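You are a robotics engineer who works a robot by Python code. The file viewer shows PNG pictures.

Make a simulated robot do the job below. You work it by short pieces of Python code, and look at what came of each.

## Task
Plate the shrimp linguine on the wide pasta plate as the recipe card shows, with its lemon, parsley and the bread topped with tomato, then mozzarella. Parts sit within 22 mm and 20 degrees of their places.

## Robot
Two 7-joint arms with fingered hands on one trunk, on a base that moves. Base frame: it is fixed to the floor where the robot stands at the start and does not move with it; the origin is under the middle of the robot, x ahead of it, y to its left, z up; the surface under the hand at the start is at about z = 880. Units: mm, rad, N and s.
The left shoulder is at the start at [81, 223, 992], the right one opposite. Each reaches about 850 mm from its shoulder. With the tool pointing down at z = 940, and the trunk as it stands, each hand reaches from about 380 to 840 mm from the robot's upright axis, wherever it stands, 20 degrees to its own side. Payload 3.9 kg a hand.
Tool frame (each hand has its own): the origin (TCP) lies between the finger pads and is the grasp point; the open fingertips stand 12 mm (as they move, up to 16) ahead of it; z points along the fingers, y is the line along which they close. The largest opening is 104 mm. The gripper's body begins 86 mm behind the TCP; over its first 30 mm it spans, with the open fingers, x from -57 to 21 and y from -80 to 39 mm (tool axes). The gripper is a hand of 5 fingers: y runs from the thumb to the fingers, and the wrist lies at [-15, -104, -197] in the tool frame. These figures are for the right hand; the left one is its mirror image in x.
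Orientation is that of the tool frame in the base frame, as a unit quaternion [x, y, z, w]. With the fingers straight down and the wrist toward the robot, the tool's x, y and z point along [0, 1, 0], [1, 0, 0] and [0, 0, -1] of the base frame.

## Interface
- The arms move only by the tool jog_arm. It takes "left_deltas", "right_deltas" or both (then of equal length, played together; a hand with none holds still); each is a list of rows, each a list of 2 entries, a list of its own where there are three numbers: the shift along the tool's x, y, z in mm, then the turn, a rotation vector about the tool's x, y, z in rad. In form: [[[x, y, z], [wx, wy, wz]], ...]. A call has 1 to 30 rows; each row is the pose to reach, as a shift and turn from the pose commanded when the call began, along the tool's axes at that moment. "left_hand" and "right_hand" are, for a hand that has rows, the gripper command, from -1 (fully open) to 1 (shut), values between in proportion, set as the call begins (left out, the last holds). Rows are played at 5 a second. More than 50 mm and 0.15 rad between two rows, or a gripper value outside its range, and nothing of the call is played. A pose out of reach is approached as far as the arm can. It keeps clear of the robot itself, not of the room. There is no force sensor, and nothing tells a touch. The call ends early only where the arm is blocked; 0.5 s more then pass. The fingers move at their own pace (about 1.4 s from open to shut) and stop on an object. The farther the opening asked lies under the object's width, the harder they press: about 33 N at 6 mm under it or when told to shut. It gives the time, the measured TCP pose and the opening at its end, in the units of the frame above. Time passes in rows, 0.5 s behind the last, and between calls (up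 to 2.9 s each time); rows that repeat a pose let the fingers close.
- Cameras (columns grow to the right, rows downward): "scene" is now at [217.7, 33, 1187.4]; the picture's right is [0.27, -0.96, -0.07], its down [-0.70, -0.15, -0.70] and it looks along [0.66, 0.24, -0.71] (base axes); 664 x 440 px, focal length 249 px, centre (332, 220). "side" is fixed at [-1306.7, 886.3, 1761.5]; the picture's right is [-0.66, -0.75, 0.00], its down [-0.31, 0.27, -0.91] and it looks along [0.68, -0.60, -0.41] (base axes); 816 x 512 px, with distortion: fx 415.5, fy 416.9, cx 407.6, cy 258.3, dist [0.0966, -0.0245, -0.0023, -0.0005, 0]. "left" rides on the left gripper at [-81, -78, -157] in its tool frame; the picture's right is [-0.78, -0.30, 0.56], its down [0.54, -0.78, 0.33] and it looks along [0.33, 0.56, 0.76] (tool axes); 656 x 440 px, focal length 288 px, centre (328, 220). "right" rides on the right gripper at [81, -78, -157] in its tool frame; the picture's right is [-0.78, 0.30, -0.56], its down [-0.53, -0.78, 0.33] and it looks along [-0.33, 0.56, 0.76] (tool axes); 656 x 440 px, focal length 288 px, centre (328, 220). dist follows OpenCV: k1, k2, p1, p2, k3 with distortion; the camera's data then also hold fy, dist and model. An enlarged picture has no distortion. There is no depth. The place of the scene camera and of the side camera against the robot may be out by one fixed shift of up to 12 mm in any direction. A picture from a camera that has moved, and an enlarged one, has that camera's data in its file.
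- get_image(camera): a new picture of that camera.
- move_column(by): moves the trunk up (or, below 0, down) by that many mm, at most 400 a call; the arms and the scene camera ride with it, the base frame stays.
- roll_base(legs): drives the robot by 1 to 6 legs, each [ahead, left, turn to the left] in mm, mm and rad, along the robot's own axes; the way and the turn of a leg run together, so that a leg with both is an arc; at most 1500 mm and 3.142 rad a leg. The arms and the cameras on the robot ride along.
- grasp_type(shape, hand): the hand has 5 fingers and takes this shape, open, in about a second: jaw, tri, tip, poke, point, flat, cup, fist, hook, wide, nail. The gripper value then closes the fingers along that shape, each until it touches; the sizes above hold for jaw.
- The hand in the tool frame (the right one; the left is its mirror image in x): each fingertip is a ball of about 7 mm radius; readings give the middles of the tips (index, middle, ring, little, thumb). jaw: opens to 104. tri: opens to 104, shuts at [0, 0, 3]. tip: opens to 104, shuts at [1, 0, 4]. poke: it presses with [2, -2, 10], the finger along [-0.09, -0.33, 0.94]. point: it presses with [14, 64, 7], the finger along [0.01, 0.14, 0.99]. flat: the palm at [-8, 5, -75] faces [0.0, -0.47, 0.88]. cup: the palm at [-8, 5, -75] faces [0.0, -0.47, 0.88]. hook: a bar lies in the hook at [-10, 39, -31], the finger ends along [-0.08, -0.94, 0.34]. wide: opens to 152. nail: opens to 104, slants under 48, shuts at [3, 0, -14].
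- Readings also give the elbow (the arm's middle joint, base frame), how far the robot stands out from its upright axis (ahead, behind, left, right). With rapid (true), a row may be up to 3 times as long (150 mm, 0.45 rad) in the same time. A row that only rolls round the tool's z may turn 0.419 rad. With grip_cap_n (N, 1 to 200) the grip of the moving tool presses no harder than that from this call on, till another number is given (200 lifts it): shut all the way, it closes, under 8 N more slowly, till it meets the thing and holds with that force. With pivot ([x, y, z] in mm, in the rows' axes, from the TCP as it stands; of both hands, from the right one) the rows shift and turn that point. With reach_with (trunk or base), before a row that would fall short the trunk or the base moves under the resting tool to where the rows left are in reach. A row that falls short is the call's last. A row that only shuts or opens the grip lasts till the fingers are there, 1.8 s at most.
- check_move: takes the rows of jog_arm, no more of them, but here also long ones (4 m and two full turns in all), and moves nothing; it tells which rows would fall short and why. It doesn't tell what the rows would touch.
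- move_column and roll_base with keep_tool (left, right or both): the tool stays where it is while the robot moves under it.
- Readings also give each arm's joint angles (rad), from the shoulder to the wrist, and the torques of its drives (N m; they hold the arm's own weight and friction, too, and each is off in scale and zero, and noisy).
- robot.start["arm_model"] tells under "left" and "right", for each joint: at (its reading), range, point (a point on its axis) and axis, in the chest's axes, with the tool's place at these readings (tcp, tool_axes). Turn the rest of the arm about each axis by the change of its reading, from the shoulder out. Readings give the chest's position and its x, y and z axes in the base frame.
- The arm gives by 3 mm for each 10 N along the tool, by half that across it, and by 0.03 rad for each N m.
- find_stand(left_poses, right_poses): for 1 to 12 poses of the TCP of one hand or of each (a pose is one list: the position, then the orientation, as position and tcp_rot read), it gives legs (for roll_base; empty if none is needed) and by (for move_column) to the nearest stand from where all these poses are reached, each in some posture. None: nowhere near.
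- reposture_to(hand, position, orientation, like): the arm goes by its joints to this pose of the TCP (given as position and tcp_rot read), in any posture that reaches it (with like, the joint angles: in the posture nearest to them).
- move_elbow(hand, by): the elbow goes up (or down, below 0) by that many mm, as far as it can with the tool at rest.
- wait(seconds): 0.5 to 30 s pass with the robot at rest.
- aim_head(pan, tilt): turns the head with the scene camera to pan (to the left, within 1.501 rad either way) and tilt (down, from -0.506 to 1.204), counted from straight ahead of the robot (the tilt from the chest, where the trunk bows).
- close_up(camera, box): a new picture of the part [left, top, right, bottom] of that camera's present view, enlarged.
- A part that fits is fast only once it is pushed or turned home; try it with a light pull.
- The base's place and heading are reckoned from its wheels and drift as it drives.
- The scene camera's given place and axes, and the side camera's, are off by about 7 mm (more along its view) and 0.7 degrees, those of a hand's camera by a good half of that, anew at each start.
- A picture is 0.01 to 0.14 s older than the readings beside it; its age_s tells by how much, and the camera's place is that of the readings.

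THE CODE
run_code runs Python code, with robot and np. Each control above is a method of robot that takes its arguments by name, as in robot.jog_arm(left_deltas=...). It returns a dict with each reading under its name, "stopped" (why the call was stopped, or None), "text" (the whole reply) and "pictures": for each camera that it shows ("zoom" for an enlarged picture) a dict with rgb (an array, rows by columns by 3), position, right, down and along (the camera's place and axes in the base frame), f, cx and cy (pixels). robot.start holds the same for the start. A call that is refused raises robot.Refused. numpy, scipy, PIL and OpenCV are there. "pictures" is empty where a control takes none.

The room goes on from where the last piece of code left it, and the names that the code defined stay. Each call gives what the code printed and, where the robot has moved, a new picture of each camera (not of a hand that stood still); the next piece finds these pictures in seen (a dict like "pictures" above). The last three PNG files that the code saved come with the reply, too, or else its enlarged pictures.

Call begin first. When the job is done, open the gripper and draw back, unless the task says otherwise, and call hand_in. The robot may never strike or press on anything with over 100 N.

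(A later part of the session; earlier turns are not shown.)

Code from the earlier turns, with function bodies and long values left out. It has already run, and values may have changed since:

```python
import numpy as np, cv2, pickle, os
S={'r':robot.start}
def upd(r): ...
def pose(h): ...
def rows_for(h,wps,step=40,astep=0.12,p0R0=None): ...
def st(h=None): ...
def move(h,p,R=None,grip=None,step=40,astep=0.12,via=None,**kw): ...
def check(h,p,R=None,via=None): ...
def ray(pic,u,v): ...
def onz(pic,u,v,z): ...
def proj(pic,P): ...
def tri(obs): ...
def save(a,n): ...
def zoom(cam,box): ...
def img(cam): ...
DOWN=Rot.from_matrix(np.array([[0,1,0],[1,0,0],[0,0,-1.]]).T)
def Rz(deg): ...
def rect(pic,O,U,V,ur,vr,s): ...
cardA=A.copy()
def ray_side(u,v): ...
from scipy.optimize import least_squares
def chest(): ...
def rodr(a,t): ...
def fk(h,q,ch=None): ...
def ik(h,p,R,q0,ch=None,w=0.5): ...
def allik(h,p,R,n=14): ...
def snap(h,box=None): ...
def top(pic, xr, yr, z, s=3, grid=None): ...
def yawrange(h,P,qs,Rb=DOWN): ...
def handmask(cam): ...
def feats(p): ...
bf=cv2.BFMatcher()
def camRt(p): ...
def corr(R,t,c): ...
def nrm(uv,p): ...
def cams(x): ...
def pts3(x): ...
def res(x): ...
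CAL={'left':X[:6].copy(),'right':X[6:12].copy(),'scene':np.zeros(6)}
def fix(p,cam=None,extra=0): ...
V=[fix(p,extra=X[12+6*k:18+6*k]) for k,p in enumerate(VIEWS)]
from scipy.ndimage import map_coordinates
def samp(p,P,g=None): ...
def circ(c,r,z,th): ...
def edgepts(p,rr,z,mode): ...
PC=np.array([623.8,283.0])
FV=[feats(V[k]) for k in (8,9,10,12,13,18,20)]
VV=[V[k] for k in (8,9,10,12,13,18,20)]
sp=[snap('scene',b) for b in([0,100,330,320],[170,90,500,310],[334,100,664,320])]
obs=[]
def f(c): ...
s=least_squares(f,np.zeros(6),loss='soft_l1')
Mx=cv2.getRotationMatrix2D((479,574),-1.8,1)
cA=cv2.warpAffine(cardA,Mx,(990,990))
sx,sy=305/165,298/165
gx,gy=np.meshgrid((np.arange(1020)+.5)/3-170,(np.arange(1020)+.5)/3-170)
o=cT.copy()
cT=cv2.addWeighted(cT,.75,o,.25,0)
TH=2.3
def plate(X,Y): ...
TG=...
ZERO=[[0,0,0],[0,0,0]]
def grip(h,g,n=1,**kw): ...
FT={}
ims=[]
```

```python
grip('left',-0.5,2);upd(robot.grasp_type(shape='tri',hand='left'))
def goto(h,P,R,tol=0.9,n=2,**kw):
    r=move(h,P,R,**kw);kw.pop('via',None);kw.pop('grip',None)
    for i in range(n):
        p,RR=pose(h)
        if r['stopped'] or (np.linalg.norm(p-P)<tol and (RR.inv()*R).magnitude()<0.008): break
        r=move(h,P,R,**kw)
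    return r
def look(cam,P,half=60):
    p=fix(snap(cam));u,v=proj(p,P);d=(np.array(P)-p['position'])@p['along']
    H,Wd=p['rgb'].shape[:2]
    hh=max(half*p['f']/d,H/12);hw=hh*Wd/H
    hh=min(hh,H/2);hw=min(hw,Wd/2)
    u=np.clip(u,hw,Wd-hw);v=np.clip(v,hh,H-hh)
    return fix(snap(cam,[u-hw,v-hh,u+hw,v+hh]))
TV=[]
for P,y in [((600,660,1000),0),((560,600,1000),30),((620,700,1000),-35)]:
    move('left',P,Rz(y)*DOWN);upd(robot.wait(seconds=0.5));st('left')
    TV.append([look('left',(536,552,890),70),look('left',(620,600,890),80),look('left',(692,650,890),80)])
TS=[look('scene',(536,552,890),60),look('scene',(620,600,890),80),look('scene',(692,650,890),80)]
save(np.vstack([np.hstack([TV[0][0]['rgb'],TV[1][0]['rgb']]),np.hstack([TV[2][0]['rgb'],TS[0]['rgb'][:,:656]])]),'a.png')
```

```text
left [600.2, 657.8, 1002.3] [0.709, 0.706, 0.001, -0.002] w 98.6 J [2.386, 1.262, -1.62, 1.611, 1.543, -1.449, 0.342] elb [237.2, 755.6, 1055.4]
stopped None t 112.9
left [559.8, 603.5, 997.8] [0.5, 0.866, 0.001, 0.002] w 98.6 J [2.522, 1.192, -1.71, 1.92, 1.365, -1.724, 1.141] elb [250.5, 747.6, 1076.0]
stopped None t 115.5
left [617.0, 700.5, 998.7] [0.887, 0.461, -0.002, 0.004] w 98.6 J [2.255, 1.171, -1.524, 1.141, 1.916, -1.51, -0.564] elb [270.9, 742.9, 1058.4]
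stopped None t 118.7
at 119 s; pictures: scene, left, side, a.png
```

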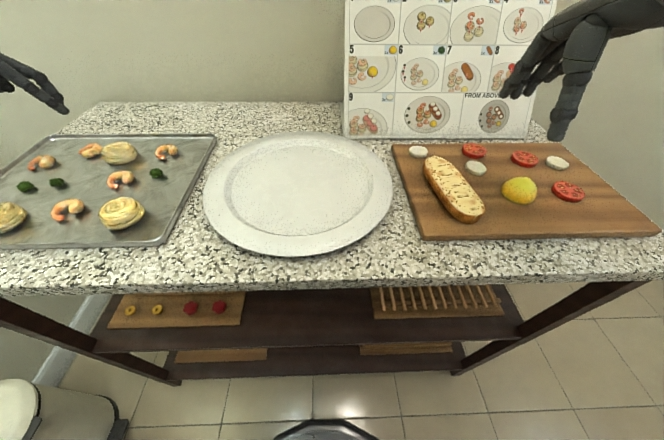

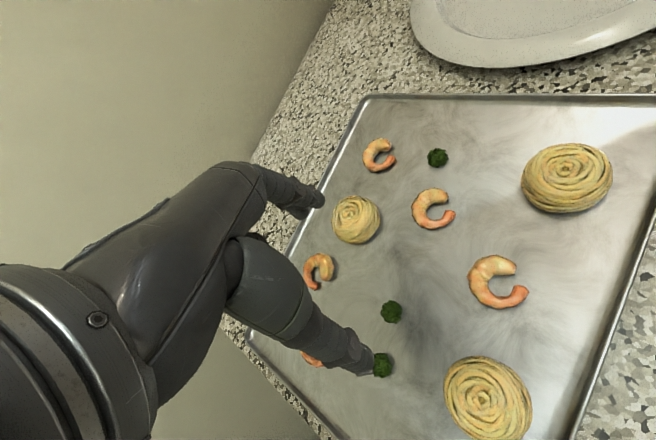

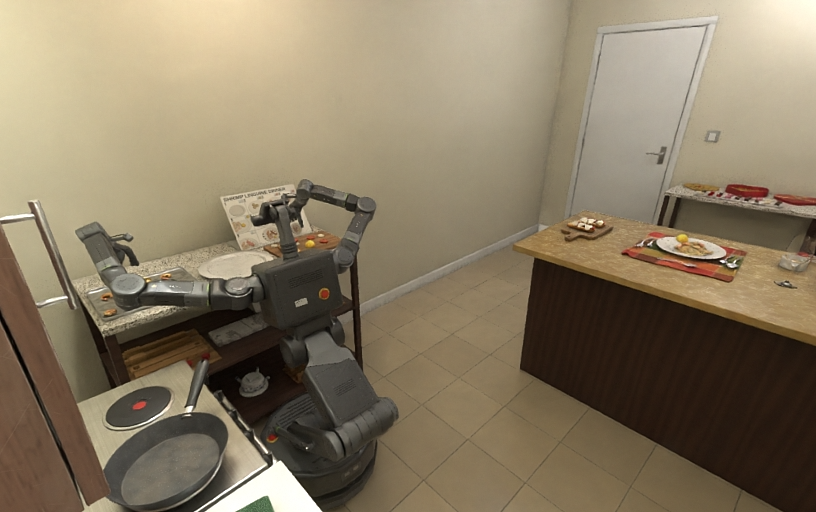

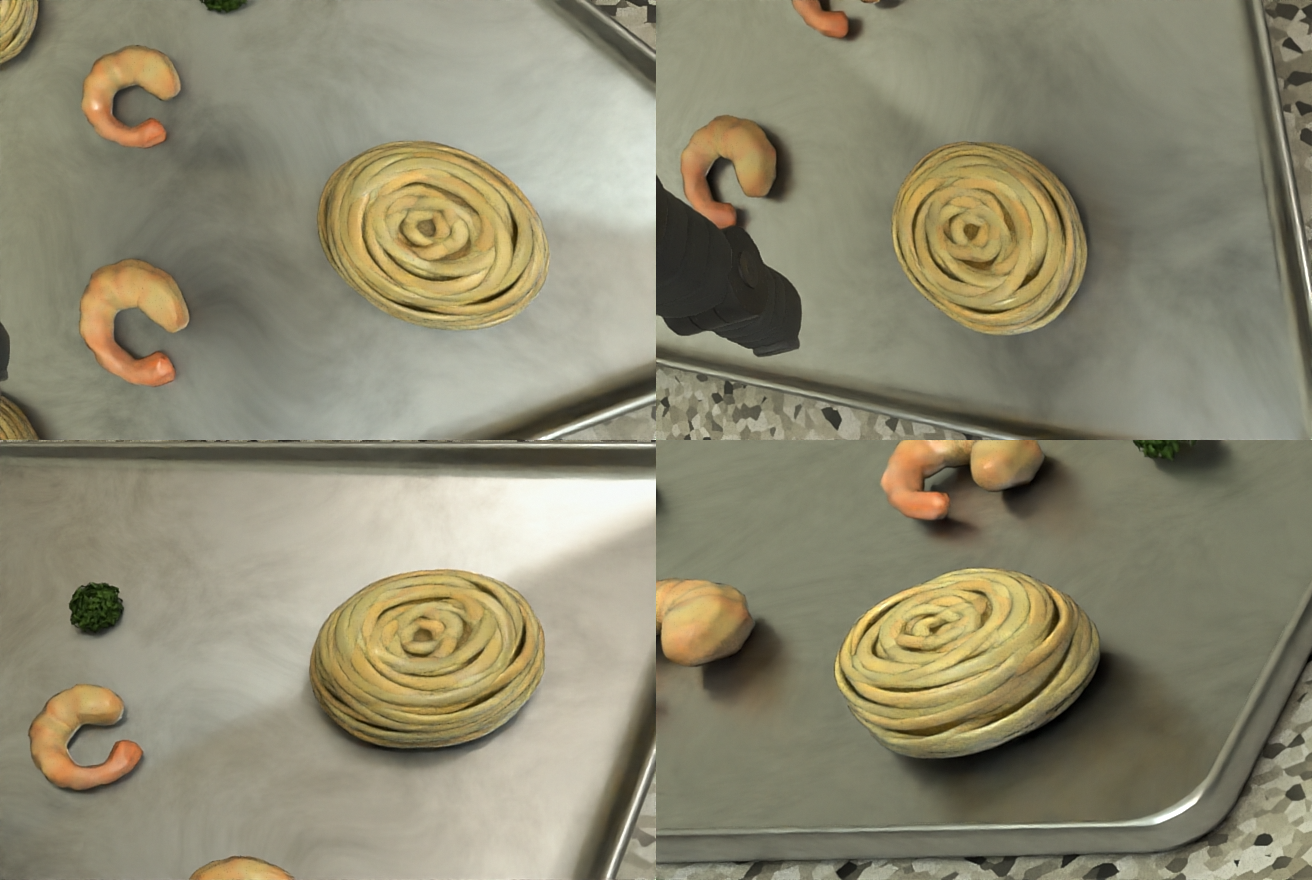

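```python
print(tri([(TV[0][0],427,229),(TV[1][0],315,230),(TV[2][0],424,195),(TS[0],275,188)]))
def sweep(pics,c,half,zs,s=3,sig=3):
    out=[]
    for z in zs:
        gs=[]
        for p in pics:
            g=top(p,(c[0]-half,c[0]+half),(c[1]-half,c[1]+half),z,s).astype(np.float32).mean(2)
            g=cv2.GaussianBlur(g,(0,0),1.2)-cv2.GaussianBlur(g,(0,0),sig*s);g=(g-g.mean())/(g.std()+1e-6);gs.append(g)
        out.append(np.mean([(a*b).mean() for i,a in enumerate(gs) for b in gs[i+1:]]))
    k=int(np.argmax(out));return zs[k],round(float(out[k]),2)
zs=np.arange(874,915,0.5)
for c in[(582,600),(585,570),(520,605)]: print(c,sweep([TV[0][0],TV[1][0],TV[2][0]],c,12,zs))
for c in[(590,660),(660,600),(640,660)]: print(c,sweep([TV[0][1],TV[1][1],TV[2][1]],c,12,zs))
n0=tri([(TV[0][0],427,229),(TV[1][0],315,230),(TV[2][0],424,195),(TS[0],275,188)])[0]
for d in (0,6,12,16,20,23,25): print(d,[sweep([TV[0][0],TV[1][0],TV[2][0],TS[0]],n0[:2]+d*np.array(u),3,zs,6,1.5) for u in((-1,0),(0,-1),(-.7,-.7))])
save(np.hstack([top(p,(496,576),(512,592),890,5,10) for p in (TV[0][0],TV[2][0],TS[0])]),'a.png')
```

```text
(array([531.35, 551.98, 909.42]), [0.527302050726483, 3.6624929166906, 0.5806579295354003, 4.608182303527039])
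(582, 600) (np.float64(884.0), 0.36)
(585, 570) (np.float64(882.5), 0.48)
(520, 605) (np.float64(883.0), 0.27)
(590, 660) (np.float64(883.5), 0.33)
(660, 600) (np.float64(882.0), 0.65)
(640, 660) (np.float64(882.5), 0.65)
0 [(np.float64(909.5), 0.7), (np.float64(909.5), 0.7), (np.float64(909.5), 0.7)]
6 [(np.float64(909.5), 0.72), (np.float64(910.0), 0.46), (np.float64(910.0), 0.71)]
12 [(np.float64(910.5), 0.65), (np.float64(910.0), 0.69), (np.float64(910.0), 0.58)]
16 [(np.float64(910.5), 0.61), (np.float64(909.5), 0.6), (np.float64(910.0), 0.52)]
20 [(np.float64(908.0), 0.71), (np.float64(908.5), 0.5), (np.float64(909.5), 0.76)]
23 [(np.float64(908.0), 0.5), (np.float64(904.0), 0.29), (np.float64(907.5), 0.43)]
25 [(np.float64(905.0), 0.35), (np.float64(904.5), 0.48), (np.float64(907.5), 0.32)]
at 119 s; pictures: a.png
```

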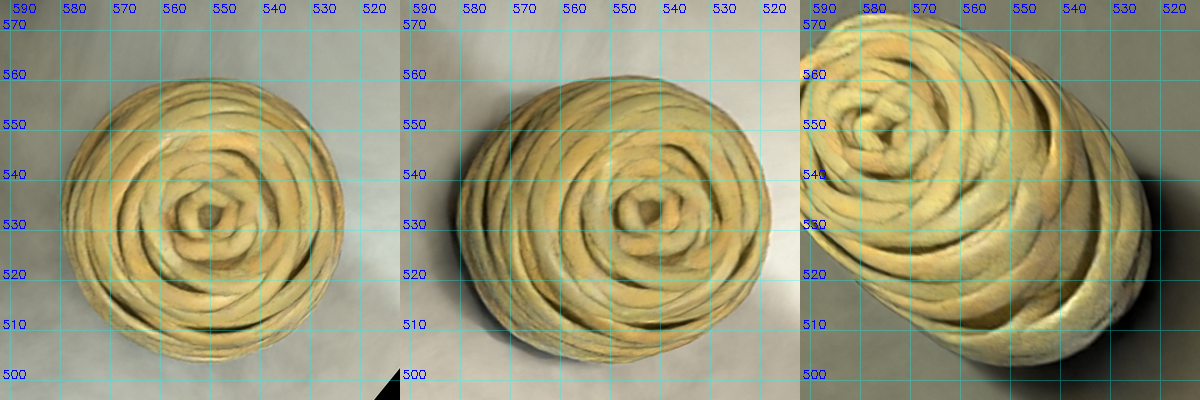

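```python
move('left',(600,480,1050),Rz(-40)*DOWN)
goto('left',np.array([560,283,1060.]),Rz(-90)*DOWN);st('left')
upd(robot.aim_head(pan=0.1,tilt=0.2))
def prof(p,h,s=4):
    P,R=pose(h);M_=R.as_matrix()
    a=rect(p,P,M_[:,1],-M_[:,2],(-80,80),(-20,100),s);o=a.copy()
    for k in range(-80,81,10): cv2.line(o,((k+80)*s,0),((k+80)*s,120*s),(0,255,255) if k else (255,0,0),1)
    for k in range(-20,101,10): cv2.line(o,(0,(100-k)*s),(160*s,(100-k)*s),(0,255,255) if k else (255,0,0),1)
    return cv2.addWeighted(a,.7,o,.3,0)
ims=[]
for sh,gs in(('tri',(-0.4,0,0.3)),('tip',(0,0.3,0.6))):
    upd(robot.grasp_type(shape=sh,hand='left'))
    for g in gs:
        grip('left',g,2);ims.append(prof(look('scene',pose('left')[0]+[0,0,40],75),'left'))
save(np.hstack([np.vstack(ims[:3]),np.vstack(ims[3:])]),'a.png')
```

```text
left [560.6, 282.6, 1060.3] [1.0, -0.003, 0.001, -0.001] w 98.6 J [2.292, 0.529, -1.408, 1.377, 2.272, -1.471, -0.552] elb [402.7, 596.5, 1124.4]
stopped None t 124.5
at 136 s; pictures: scene, left, side, a.png
```

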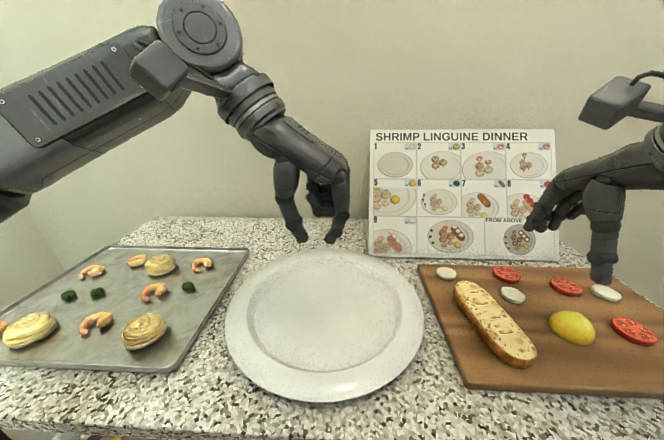

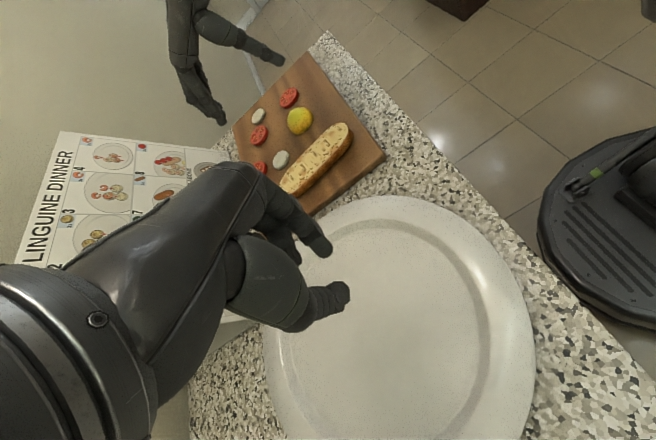

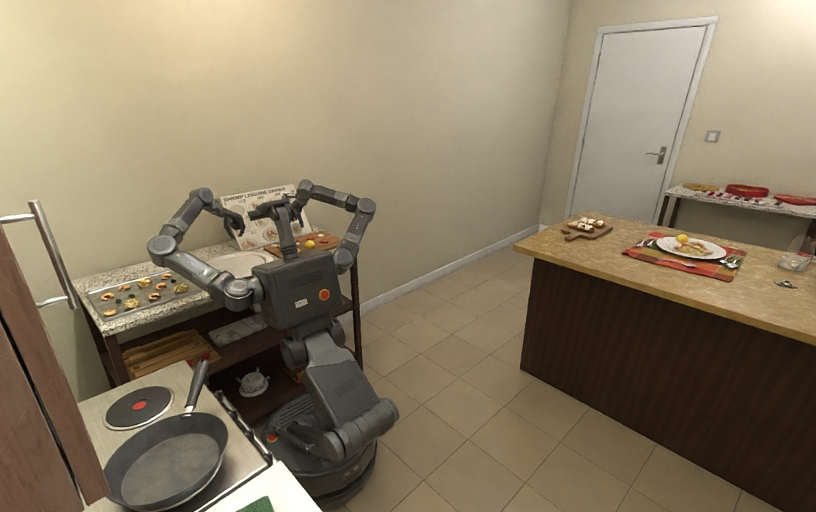

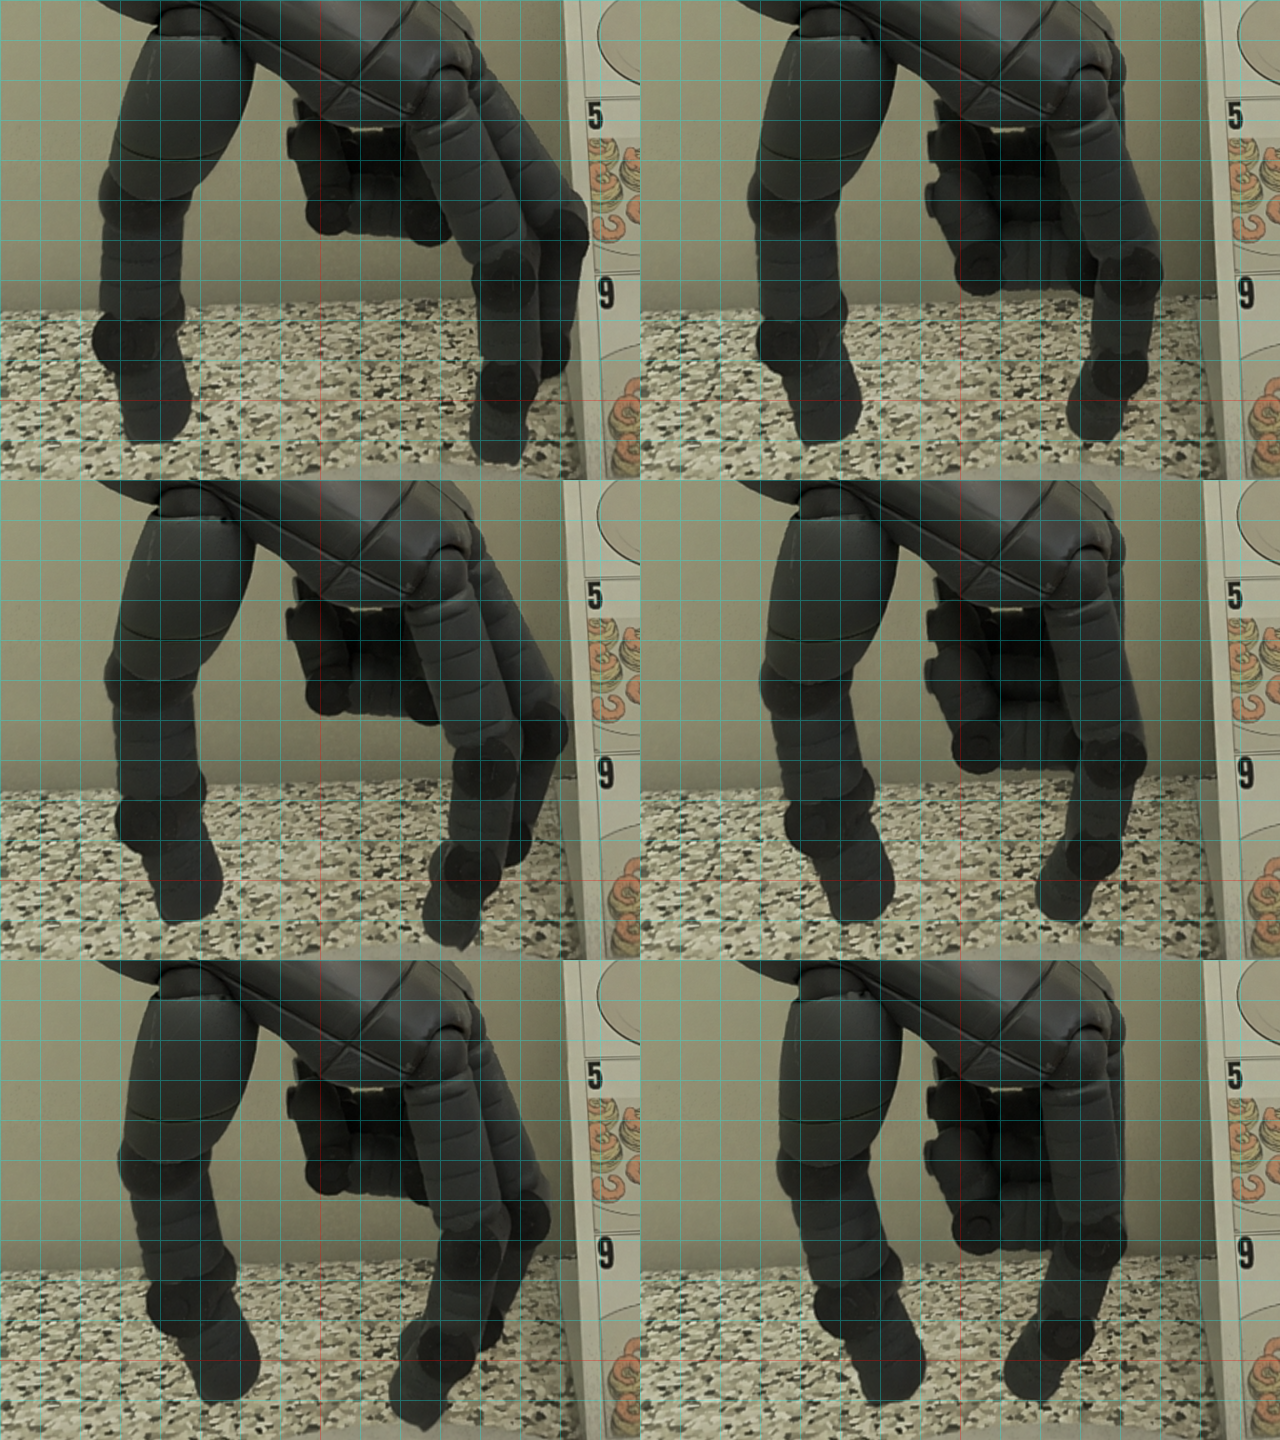

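```python
upd(robot.grasp_type(shape='tri',hand='left'))
upd(robot.aim_head(pan=0.45,tilt=0.55))
def G(w): return float(np.clip(1-w/52,-1,1))
def YW(y): return Rz(y)*DOWN
def tips(h):
    P,R=pose(h);return P+R.apply(np.array(S['r'][h+'_fingertips']))
def view(h,c,z,half=50,s=5,cams=None,mark=(),name='a.png'):
    out=[];pics=[]
    for cam in cams or (h,'scene'):
        p=look(cam,(c[0],c[1],z),half*1.1);pics.append(p)
        xr=(round(c[0])-half,round(c[0])+half);yr=(round(c[1])-half,round(c[1])+half)
        a=top(p,xr,yr,z,s,10)
        for m in mark:
            cv2.circle(a,(int((yr[1]-m[1])*s),int((xr[1]-m[0])*s)),int(m[2]*s),(255,0,0),1)
        out.append(a)
    if name: save(np.hstack(out),name)
    return pics
NA=np.array([532,551.5])
goto('left',np.r_[NA,950],YW(-45),grip=G(76),via=[((560,450,1020),YW(-55))]);st('left')
T=tips('left');print(T)
pp=view('left',NA,909.5,60,mark=[(*NA,28),(*NA,2)]+[(*T[i,:2],7) for i in(0,1,4)])
```

```text
left [531.5, 550.8, 950.8] [0.924, 0.383, 0.001, 0.0] w 78.0 J [2.183, 1.36, -1.487, 1.874, 1.925, -1.328, -0.215] elb [220.3, 766.5, 1026.9]
stopped None t 142.3
[[ 556.7   511.92  946.72]
 [ 569.7   524.52  946.75]
 [ 544.82  573.11 1006.74]
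 [ 551.45  582.02 1013.16]
 [ 499.25  583.03  947.67]]
at 142 s; pictures: scene, left, side, a.png
```

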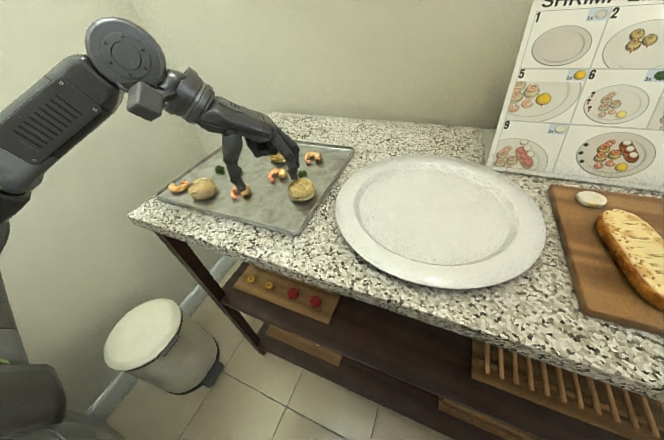

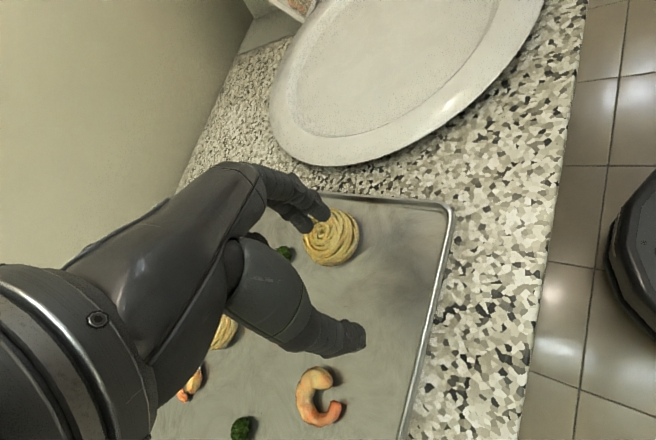

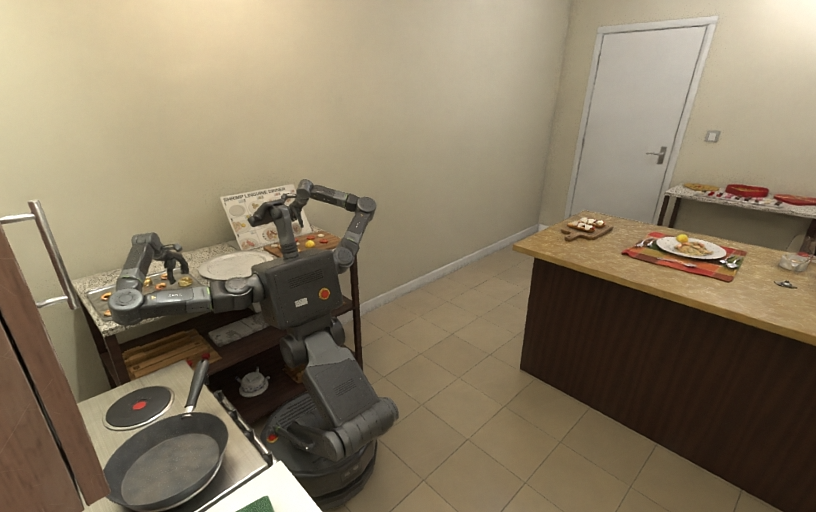

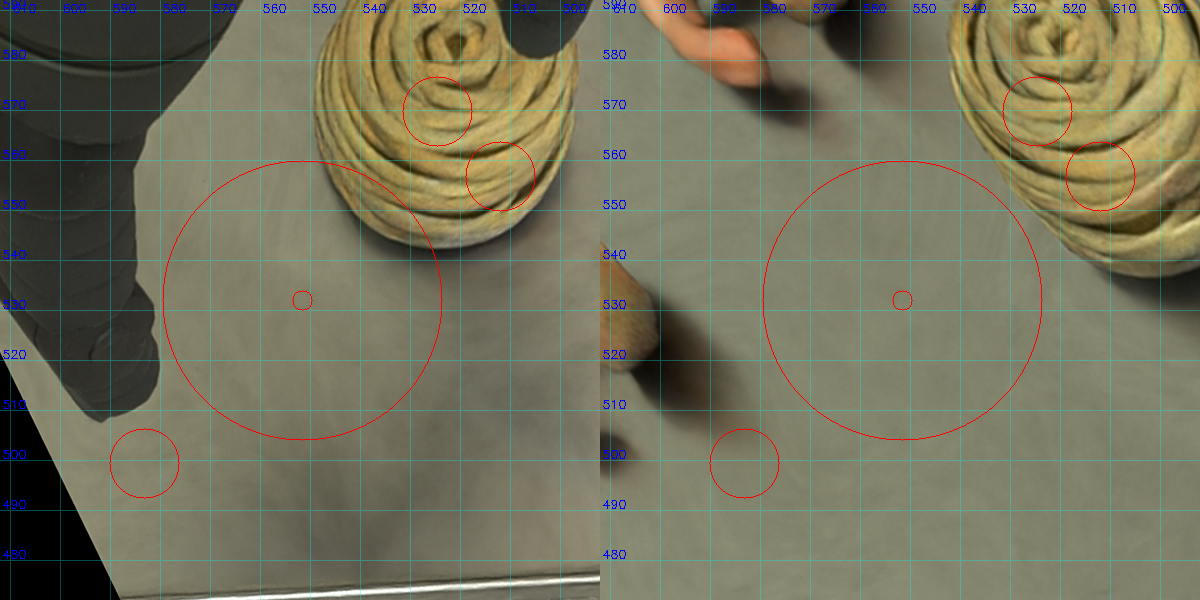

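```python
NA=np.array([583.7,520.6])
goto('left',np.r_[NA,960],YW(0),step=25,astep=0.1);st('left')
T=tips('left')
pp=view('left',NA,909.5,60,mark=[(*NA,28),(*NA,2)]+[(*T[i,:2],7) for i in(0,1,4)])
save(top(look('scene',(620,650,890),190),(450,790),(460,850),890,2.2,50),'b.png')
```

```text
left [584.6, 519.8, 960.0] [0.707, 0.707, -0.003, 0.001] w 78.0 J [2.283, 1.145, -1.595, 1.955, 1.436, -1.422, 0.82] elb [276.5, 741.6, 1062.7]
stopped None t 145.5
at 146 s; pictures: scene, left, side, a.png, b.png
```

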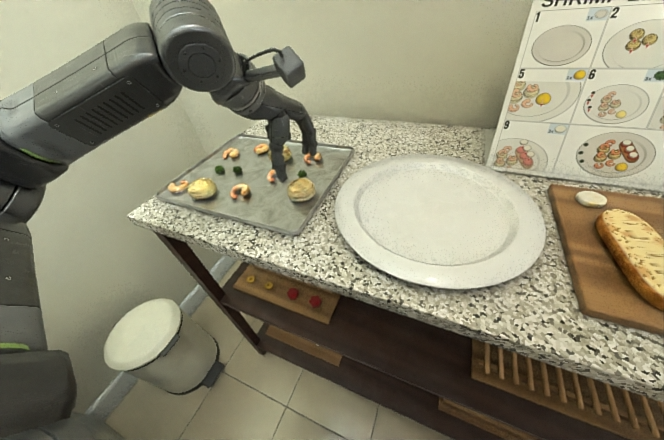

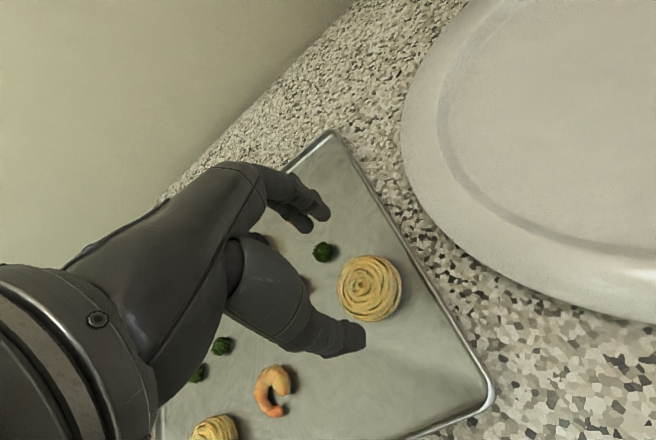

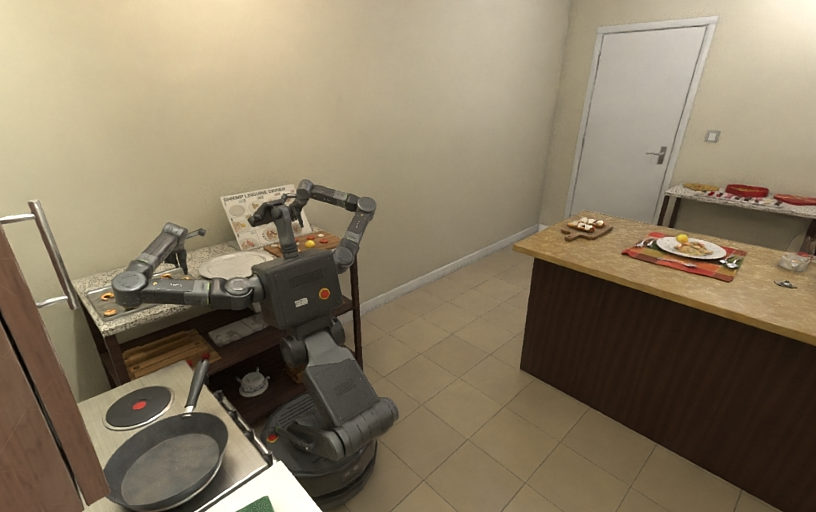

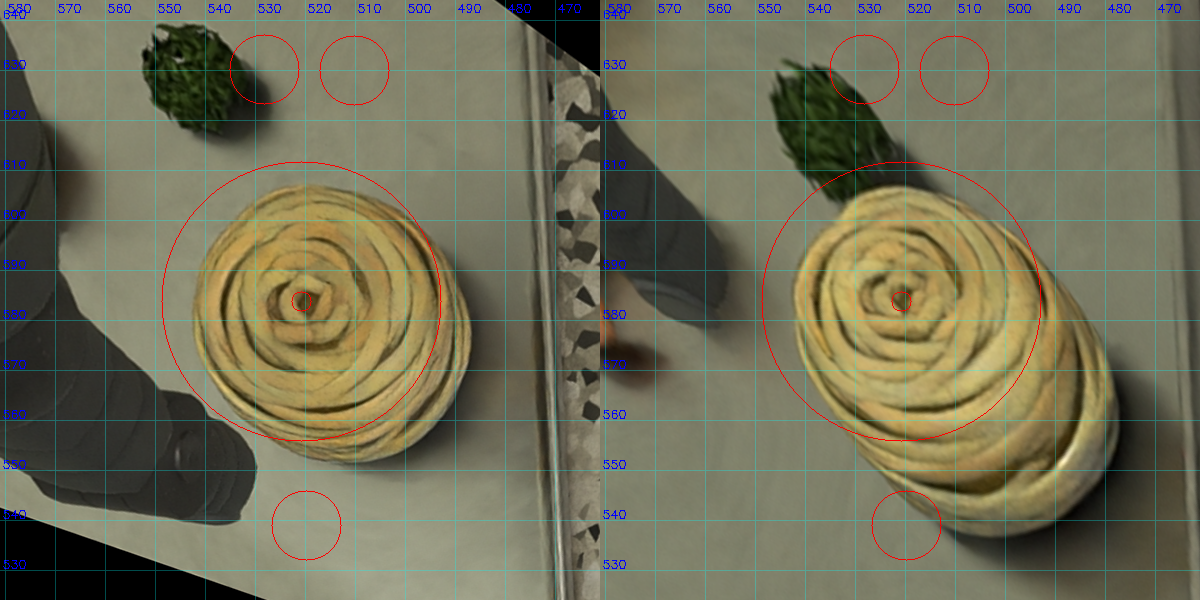

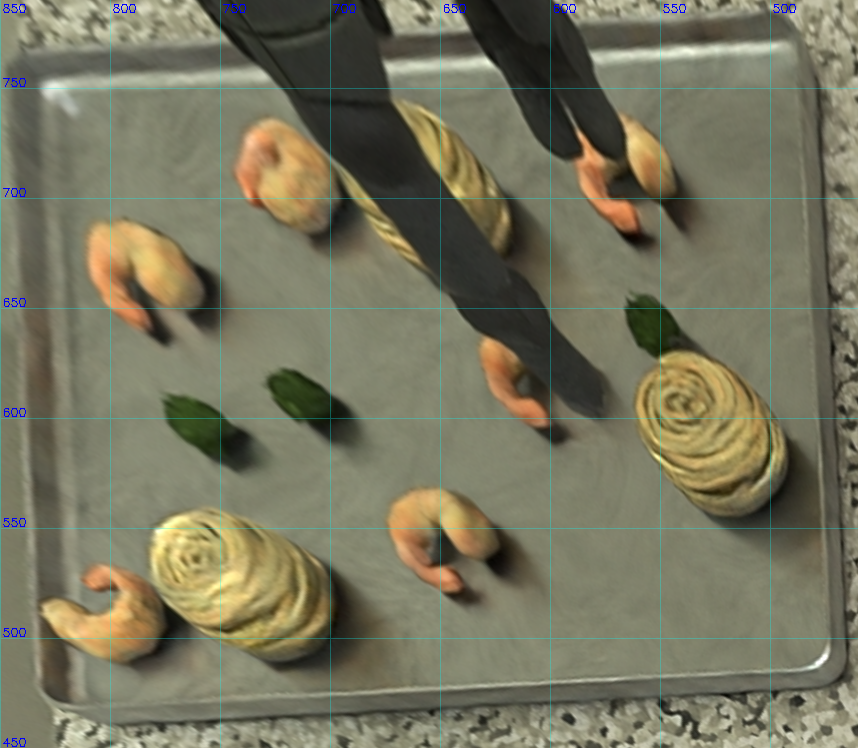

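```python
def rel(h,d,step=12,**kw):
    p,R=pose(h);return move(h,p+np.array(d,float),R,step=step,**kw)
def ft(h): r=S['r'];print(h,'pos',r[h+'_position'],'w',r[h+'_grip_width'],'tips',[r[h+'_fingertips'][i] for i in(0,1,4)])
def two(h,c,half=55,name='a.png'):
    a=look(h,c,half);b=look('scene',c,half);save(np.hstack([a['rgb'],b['rgb']]),name);return a,b
goto('left',np.r_[NA,915],YW(0),step=15)
goto('left',np.r_[NA,896.5],YW(0),step=8,n=1);ft('left')
two('left',np.r_[NA,895],name='a.png')
grip('left',1,3,grip_cap_n=6);ft('left')
grip('left',1,3);ft('left')
rel('left',[0,0,30],step=8);ft('left')
two('left',np.r_[NA,920],name='b.png')
```

```text
left pos [584.4, 521.1, 896.5] w 78.0 tips [[-9.7, 45.3, 4.1], [8.4, 45.6, 4.1], [0.0, -45.6, 3.1]]
left pos [584.5, 521.5, 896.4] w 47.3 tips [[-8.7, 27.1, 3.8], [8.8, 30.5, 4.3], [-0.1, -35.5, 2.7]]
left pos [584.5, 521.5, 896.3] w 45.7 tips [[-8.8, 24.6, 3.6], [8.8, 27.8, 3.6], [-0.1, -35.5, 2.7]]
left pos [585.5, 519.7, 925.5] w 45.7 tips [[-8.8, 24.6, 3.6], [8.8, 27.8, 3.6], [-0.1, -35.5, 2.7]]
at 154 s; pictures: scene, left, side, a.png, b.png
```

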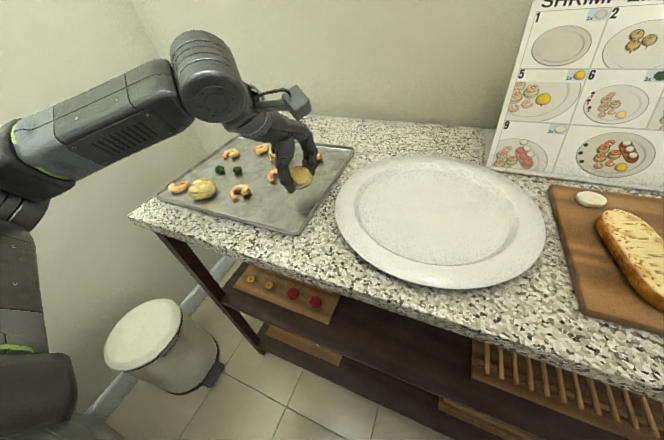

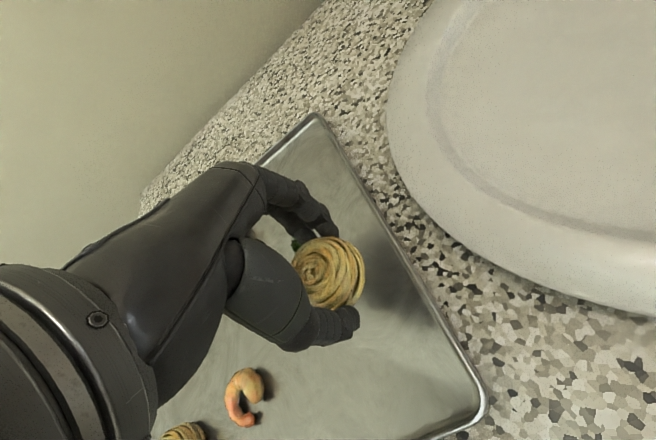

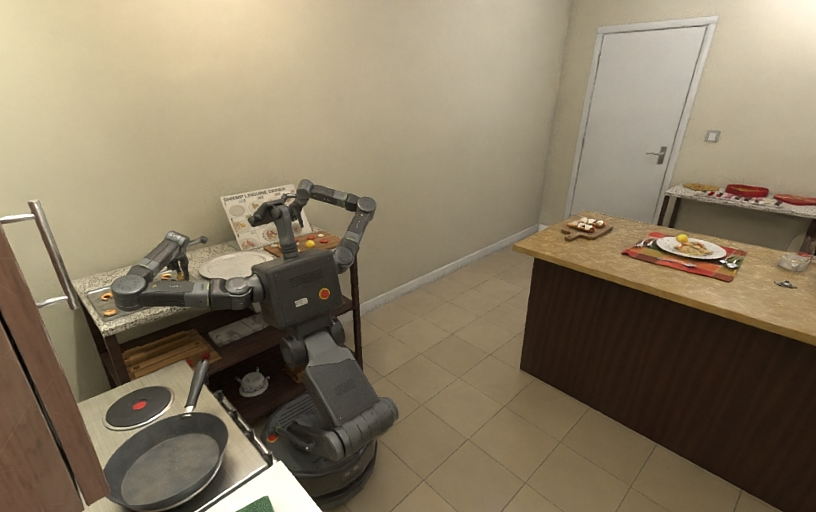

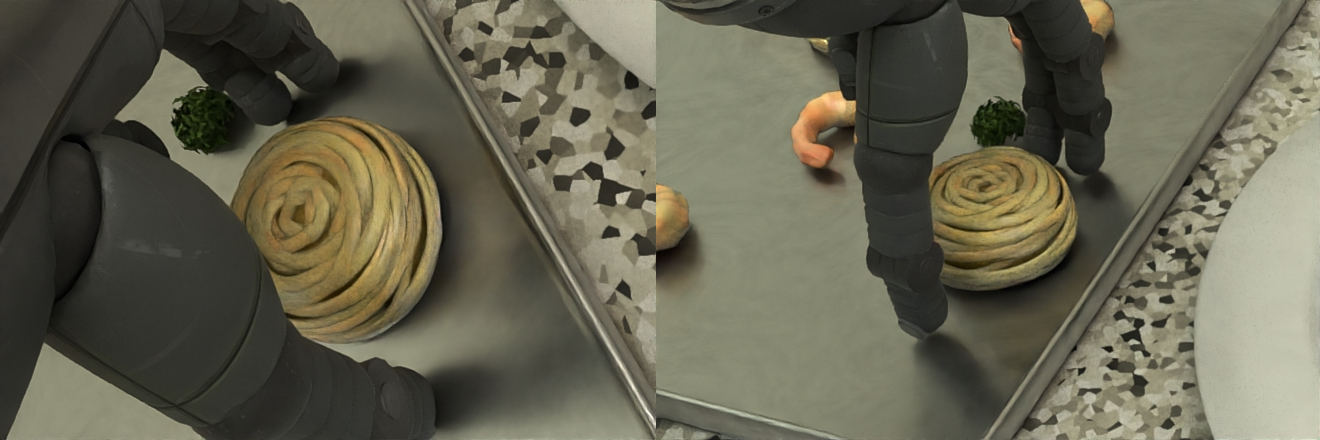

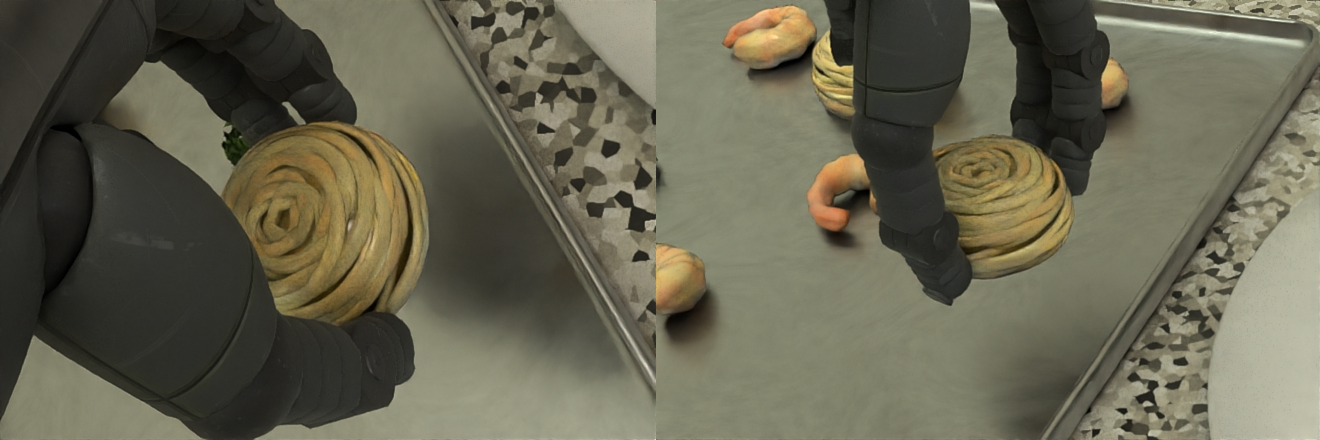

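```python
a=look('left',np.r_[NA,920],55);b=look('scene',np.r_[NA,920],55)
Pn,e=tri([(a,278,213),(b,332,165)]);p,R=pose('left');off=R.inv().apply(Pn-p);print(Pn,e,off)
def tcp_for(xy,z,R,off): 
    o=R.apply([off[0],off[1],0]);return np.r_[np.array(xy)-o[:2],z]
R=YW(0)
goto('left',tcp_for(TG['N3'],915,R,off),R,via=[(p+[0,0,25],R),(tcp_for(TG['N3'],950,R,off),R)],step=20);ft('left')
goto('left',tcp_for(TG['N3'],904,R,off),R,step=5);ft('left')
a,b=two('left',np.r_[TG['N3'],900])
```

```text
[580.69 517.41 944.62] [10.022942830610354, 7.219537061643905] [ -2.37  -4.84 -19.1 ]
left pos [584.8, 332.1, 915.1] w 45.7 tips [[-8.8, 24.6, 3.6], [8.8, 27.8, 3.6], [-0.1, -35.5, 2.7]]
left pos [585.1, 332.1, 904.7] w 45.7 tips [[-8.8, 24.6, 3.6], [8.8, 27.8, 3.6], [-0.1, -35.5, 2.7]]
at 160 s; pictures: scene, left, side, a.png
```

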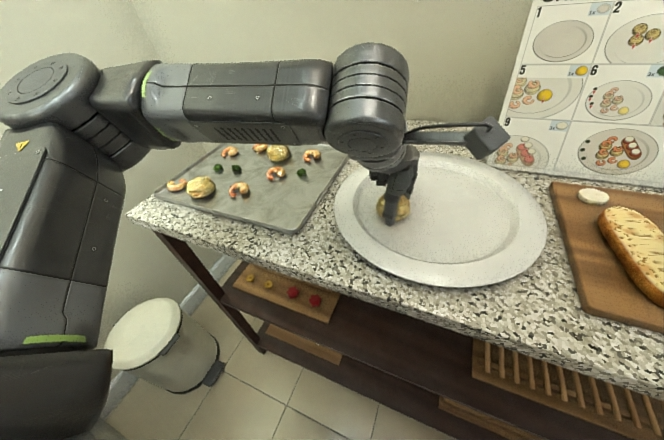

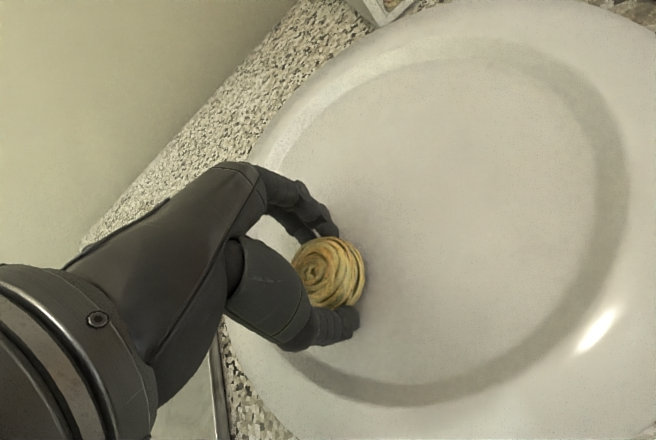

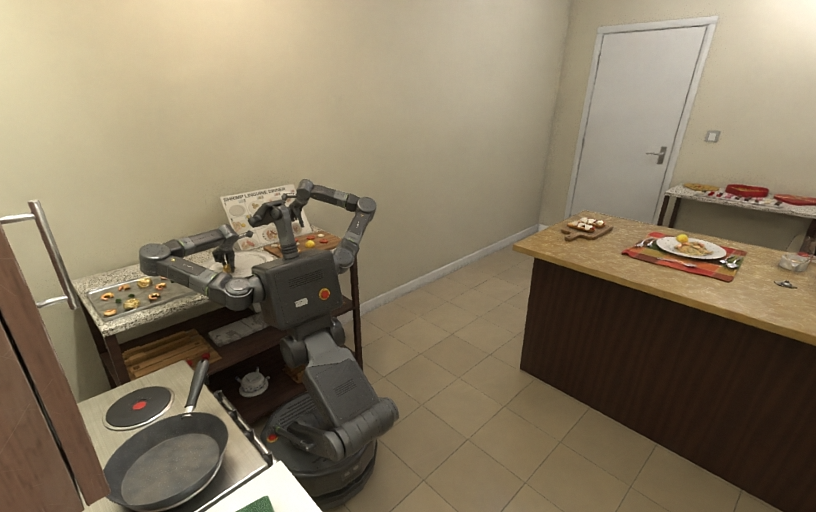

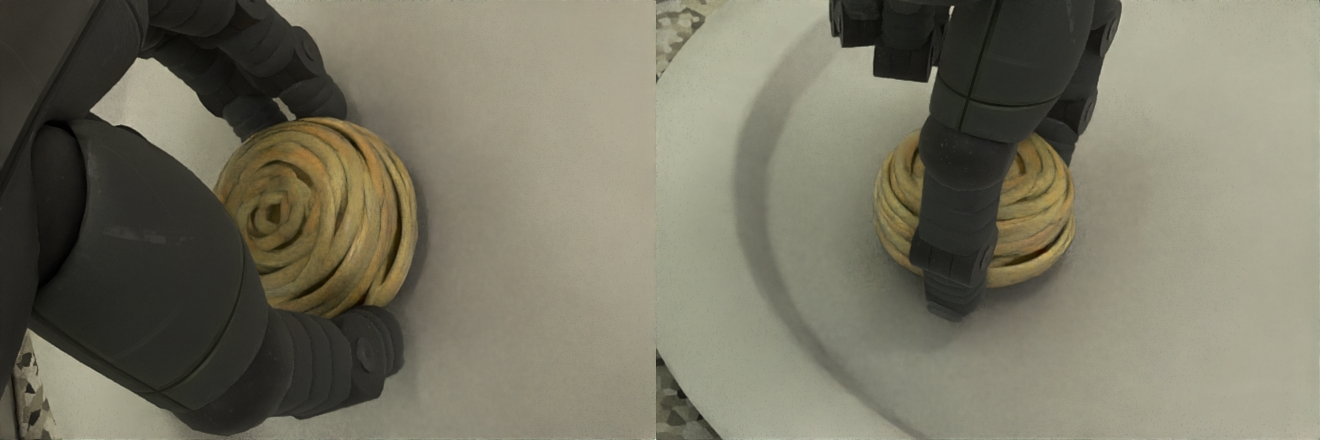

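```python
def jog(h,d,n=1,w=(0,0,0),**kw):
    rows=[[(np.array(d,float)*(i+1)/n).tolist(),(np.array(w,float)*(i+1)/n).tolist()] for i in range(n)]
    r=upd(robot.jog_arm(**{h+'_deltas':rows},**kw))
    if r['stopped']:print('STOPPED',r['stopped'])
    return r
def box(h): return [274,236,384,310] if h=='left' else [272,236,382,310]
def shiftimg(a,b,roi):
    x0,y0,x1,y1=roi;ga=cv2.cvtColor(a,cv2.COLOR_RGB2GRAY);gb=cv2.cvtColor(b,cv2.COLOR_RGB2GRAY)
    m=cv2.matchTemplate(gb,ga[y0:y1,x0:x1],cv2.TM_CCOEFF_NORMED);_,mx,_,l=cv2.minMaxLoc(m);return (l[0]-x0,l[1]-y0,round(mx,2))
p,R=pose('left');o=onz(a,270,212,p[2]+13.5);print('off',R.inv().apply(o-p))
z0=snap('left',box('left'))['rgb']
for i in range(4):
    jog('left',[0,0,1.5]);z1=snap('left',box('left'))['rgb'];ft('left');print(shiftimg(z0,z1,(230,150,400,300)),S['r']['left_joint torques'])
    if np.hypot(*shiftimg(z0,z1,(230,150,400,300))[:2])>2.5: break
a,b=two('left',np.r_[TG['N3'],900])
```

```text
off [  2.82  -3.31 -13.47]
left pos [584.0, 333.5, 902.5] w 45.7 tips [[-8.8, 24.6, 3.6], [8.8, 27.8, 3.6], [-0.1, -35.5, 2.7]]
(0, 0, 0.99) [13.43, -0.88, 6.19, -2.13, -0.83, 0.24, 0.05]
left pos [584.7, 331.2, 902.7] w 45.7 tips [[-8.8, 24.6, 3.6], [8.8, 27.8, 3.6], [-0.1, -35.5, 2.7]]
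(0, 0, 0.99) [13.69, -0.01, 6.19, -1.93, -0.87, 0.18, 0.07]
left pos [584.8, 333.5, 899.5] w 45.7 tips [[-8.8, 24.6, 3.6], [8.8, 27.8, 3.6], [-0.1, -35.5, 2.7]]
(0, 0, 0.99) [13.71, -0.03, 6.23, -2.02, -0.81, 0.2, 0.05]
left pos [584.2, 331.6, 898.5] w 45.4 tips [[-8.8, 24.6, 3.6], [8.8, 27.8, 3.6], [-0.1, -35.5, 2.7]]
(-1, 2, 0.96) [12.15, -0.16, 5.31, -1.46, -0.43, 0.19, 0.04]
at 162 s; pictures: scene, left, side, a.png
```

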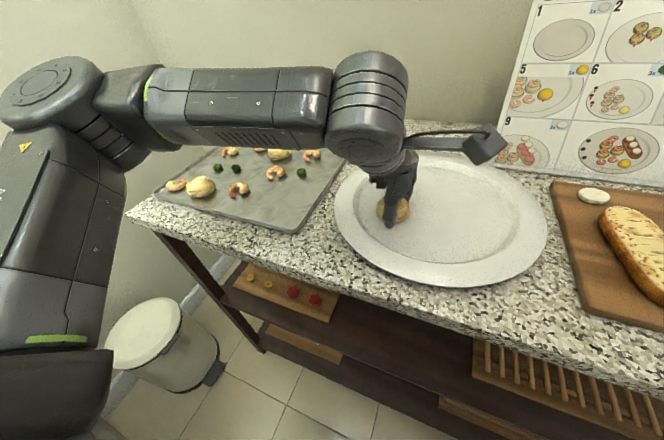

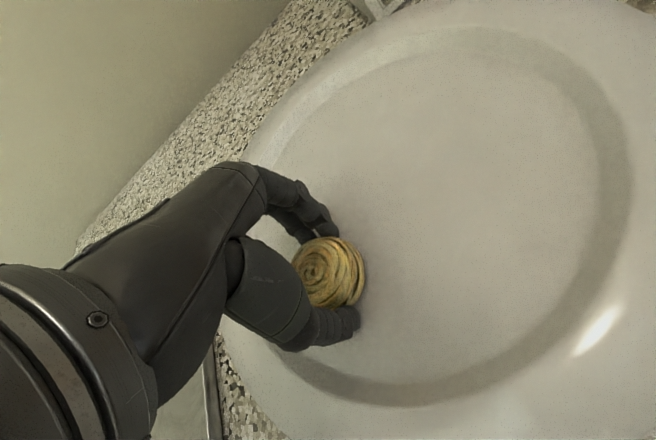

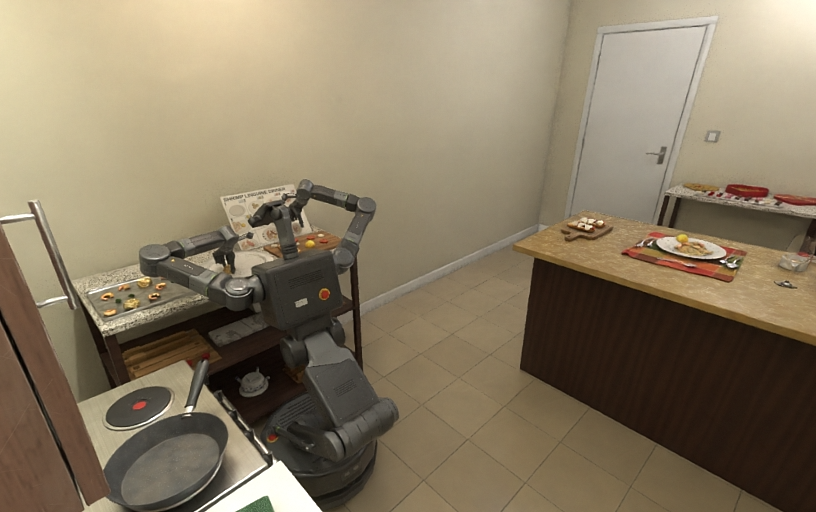

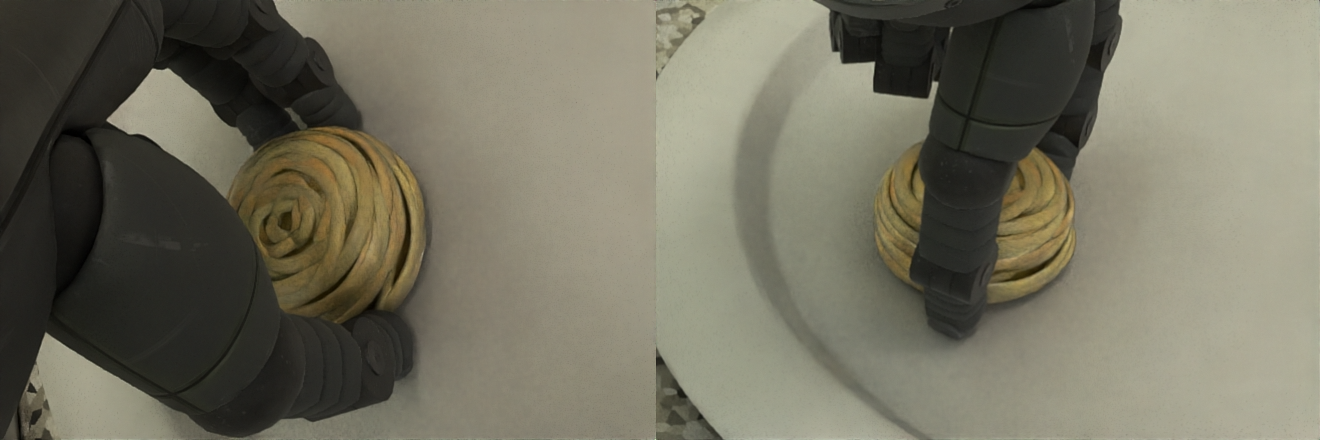

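```python
ZP=885.5
jog('left',[0,0,-3]);jog('left',[-4.8,-1,0]);jog('left',[0,0,2]);ft('left')
grip('left',G(72),3);ft('left')
jog('left',[0,0,-60],5);ft('left')
pp=view('left',TG['N3'],ZP+27,50,mark=[(*TG['N3'],28),(*TG['N3'],2)])
```

```text
left pos [583.2, 327.1, 899.0] w 45.9 tips [[-8.8, 24.6, 3.6], [8.8, 27.8, 3.6], [-0.1, -35.5, 2.7]]
left pos [584.1, 327.0, 898.4] w 70.7 tips [[-8.2, 43.3, 3.5], [8.4, 42.1, 4.5], [-0.1, -43.4, 2.2]]
left pos [584.0, 325.5, 958.7] w 71.3 tips [[-8.2, 43.3, 3.5], [9.0, 42.9, 4.3], [-0.1, -43.4, 2.2]]
at 167 s; pictures: scene, left, side, a.png
```

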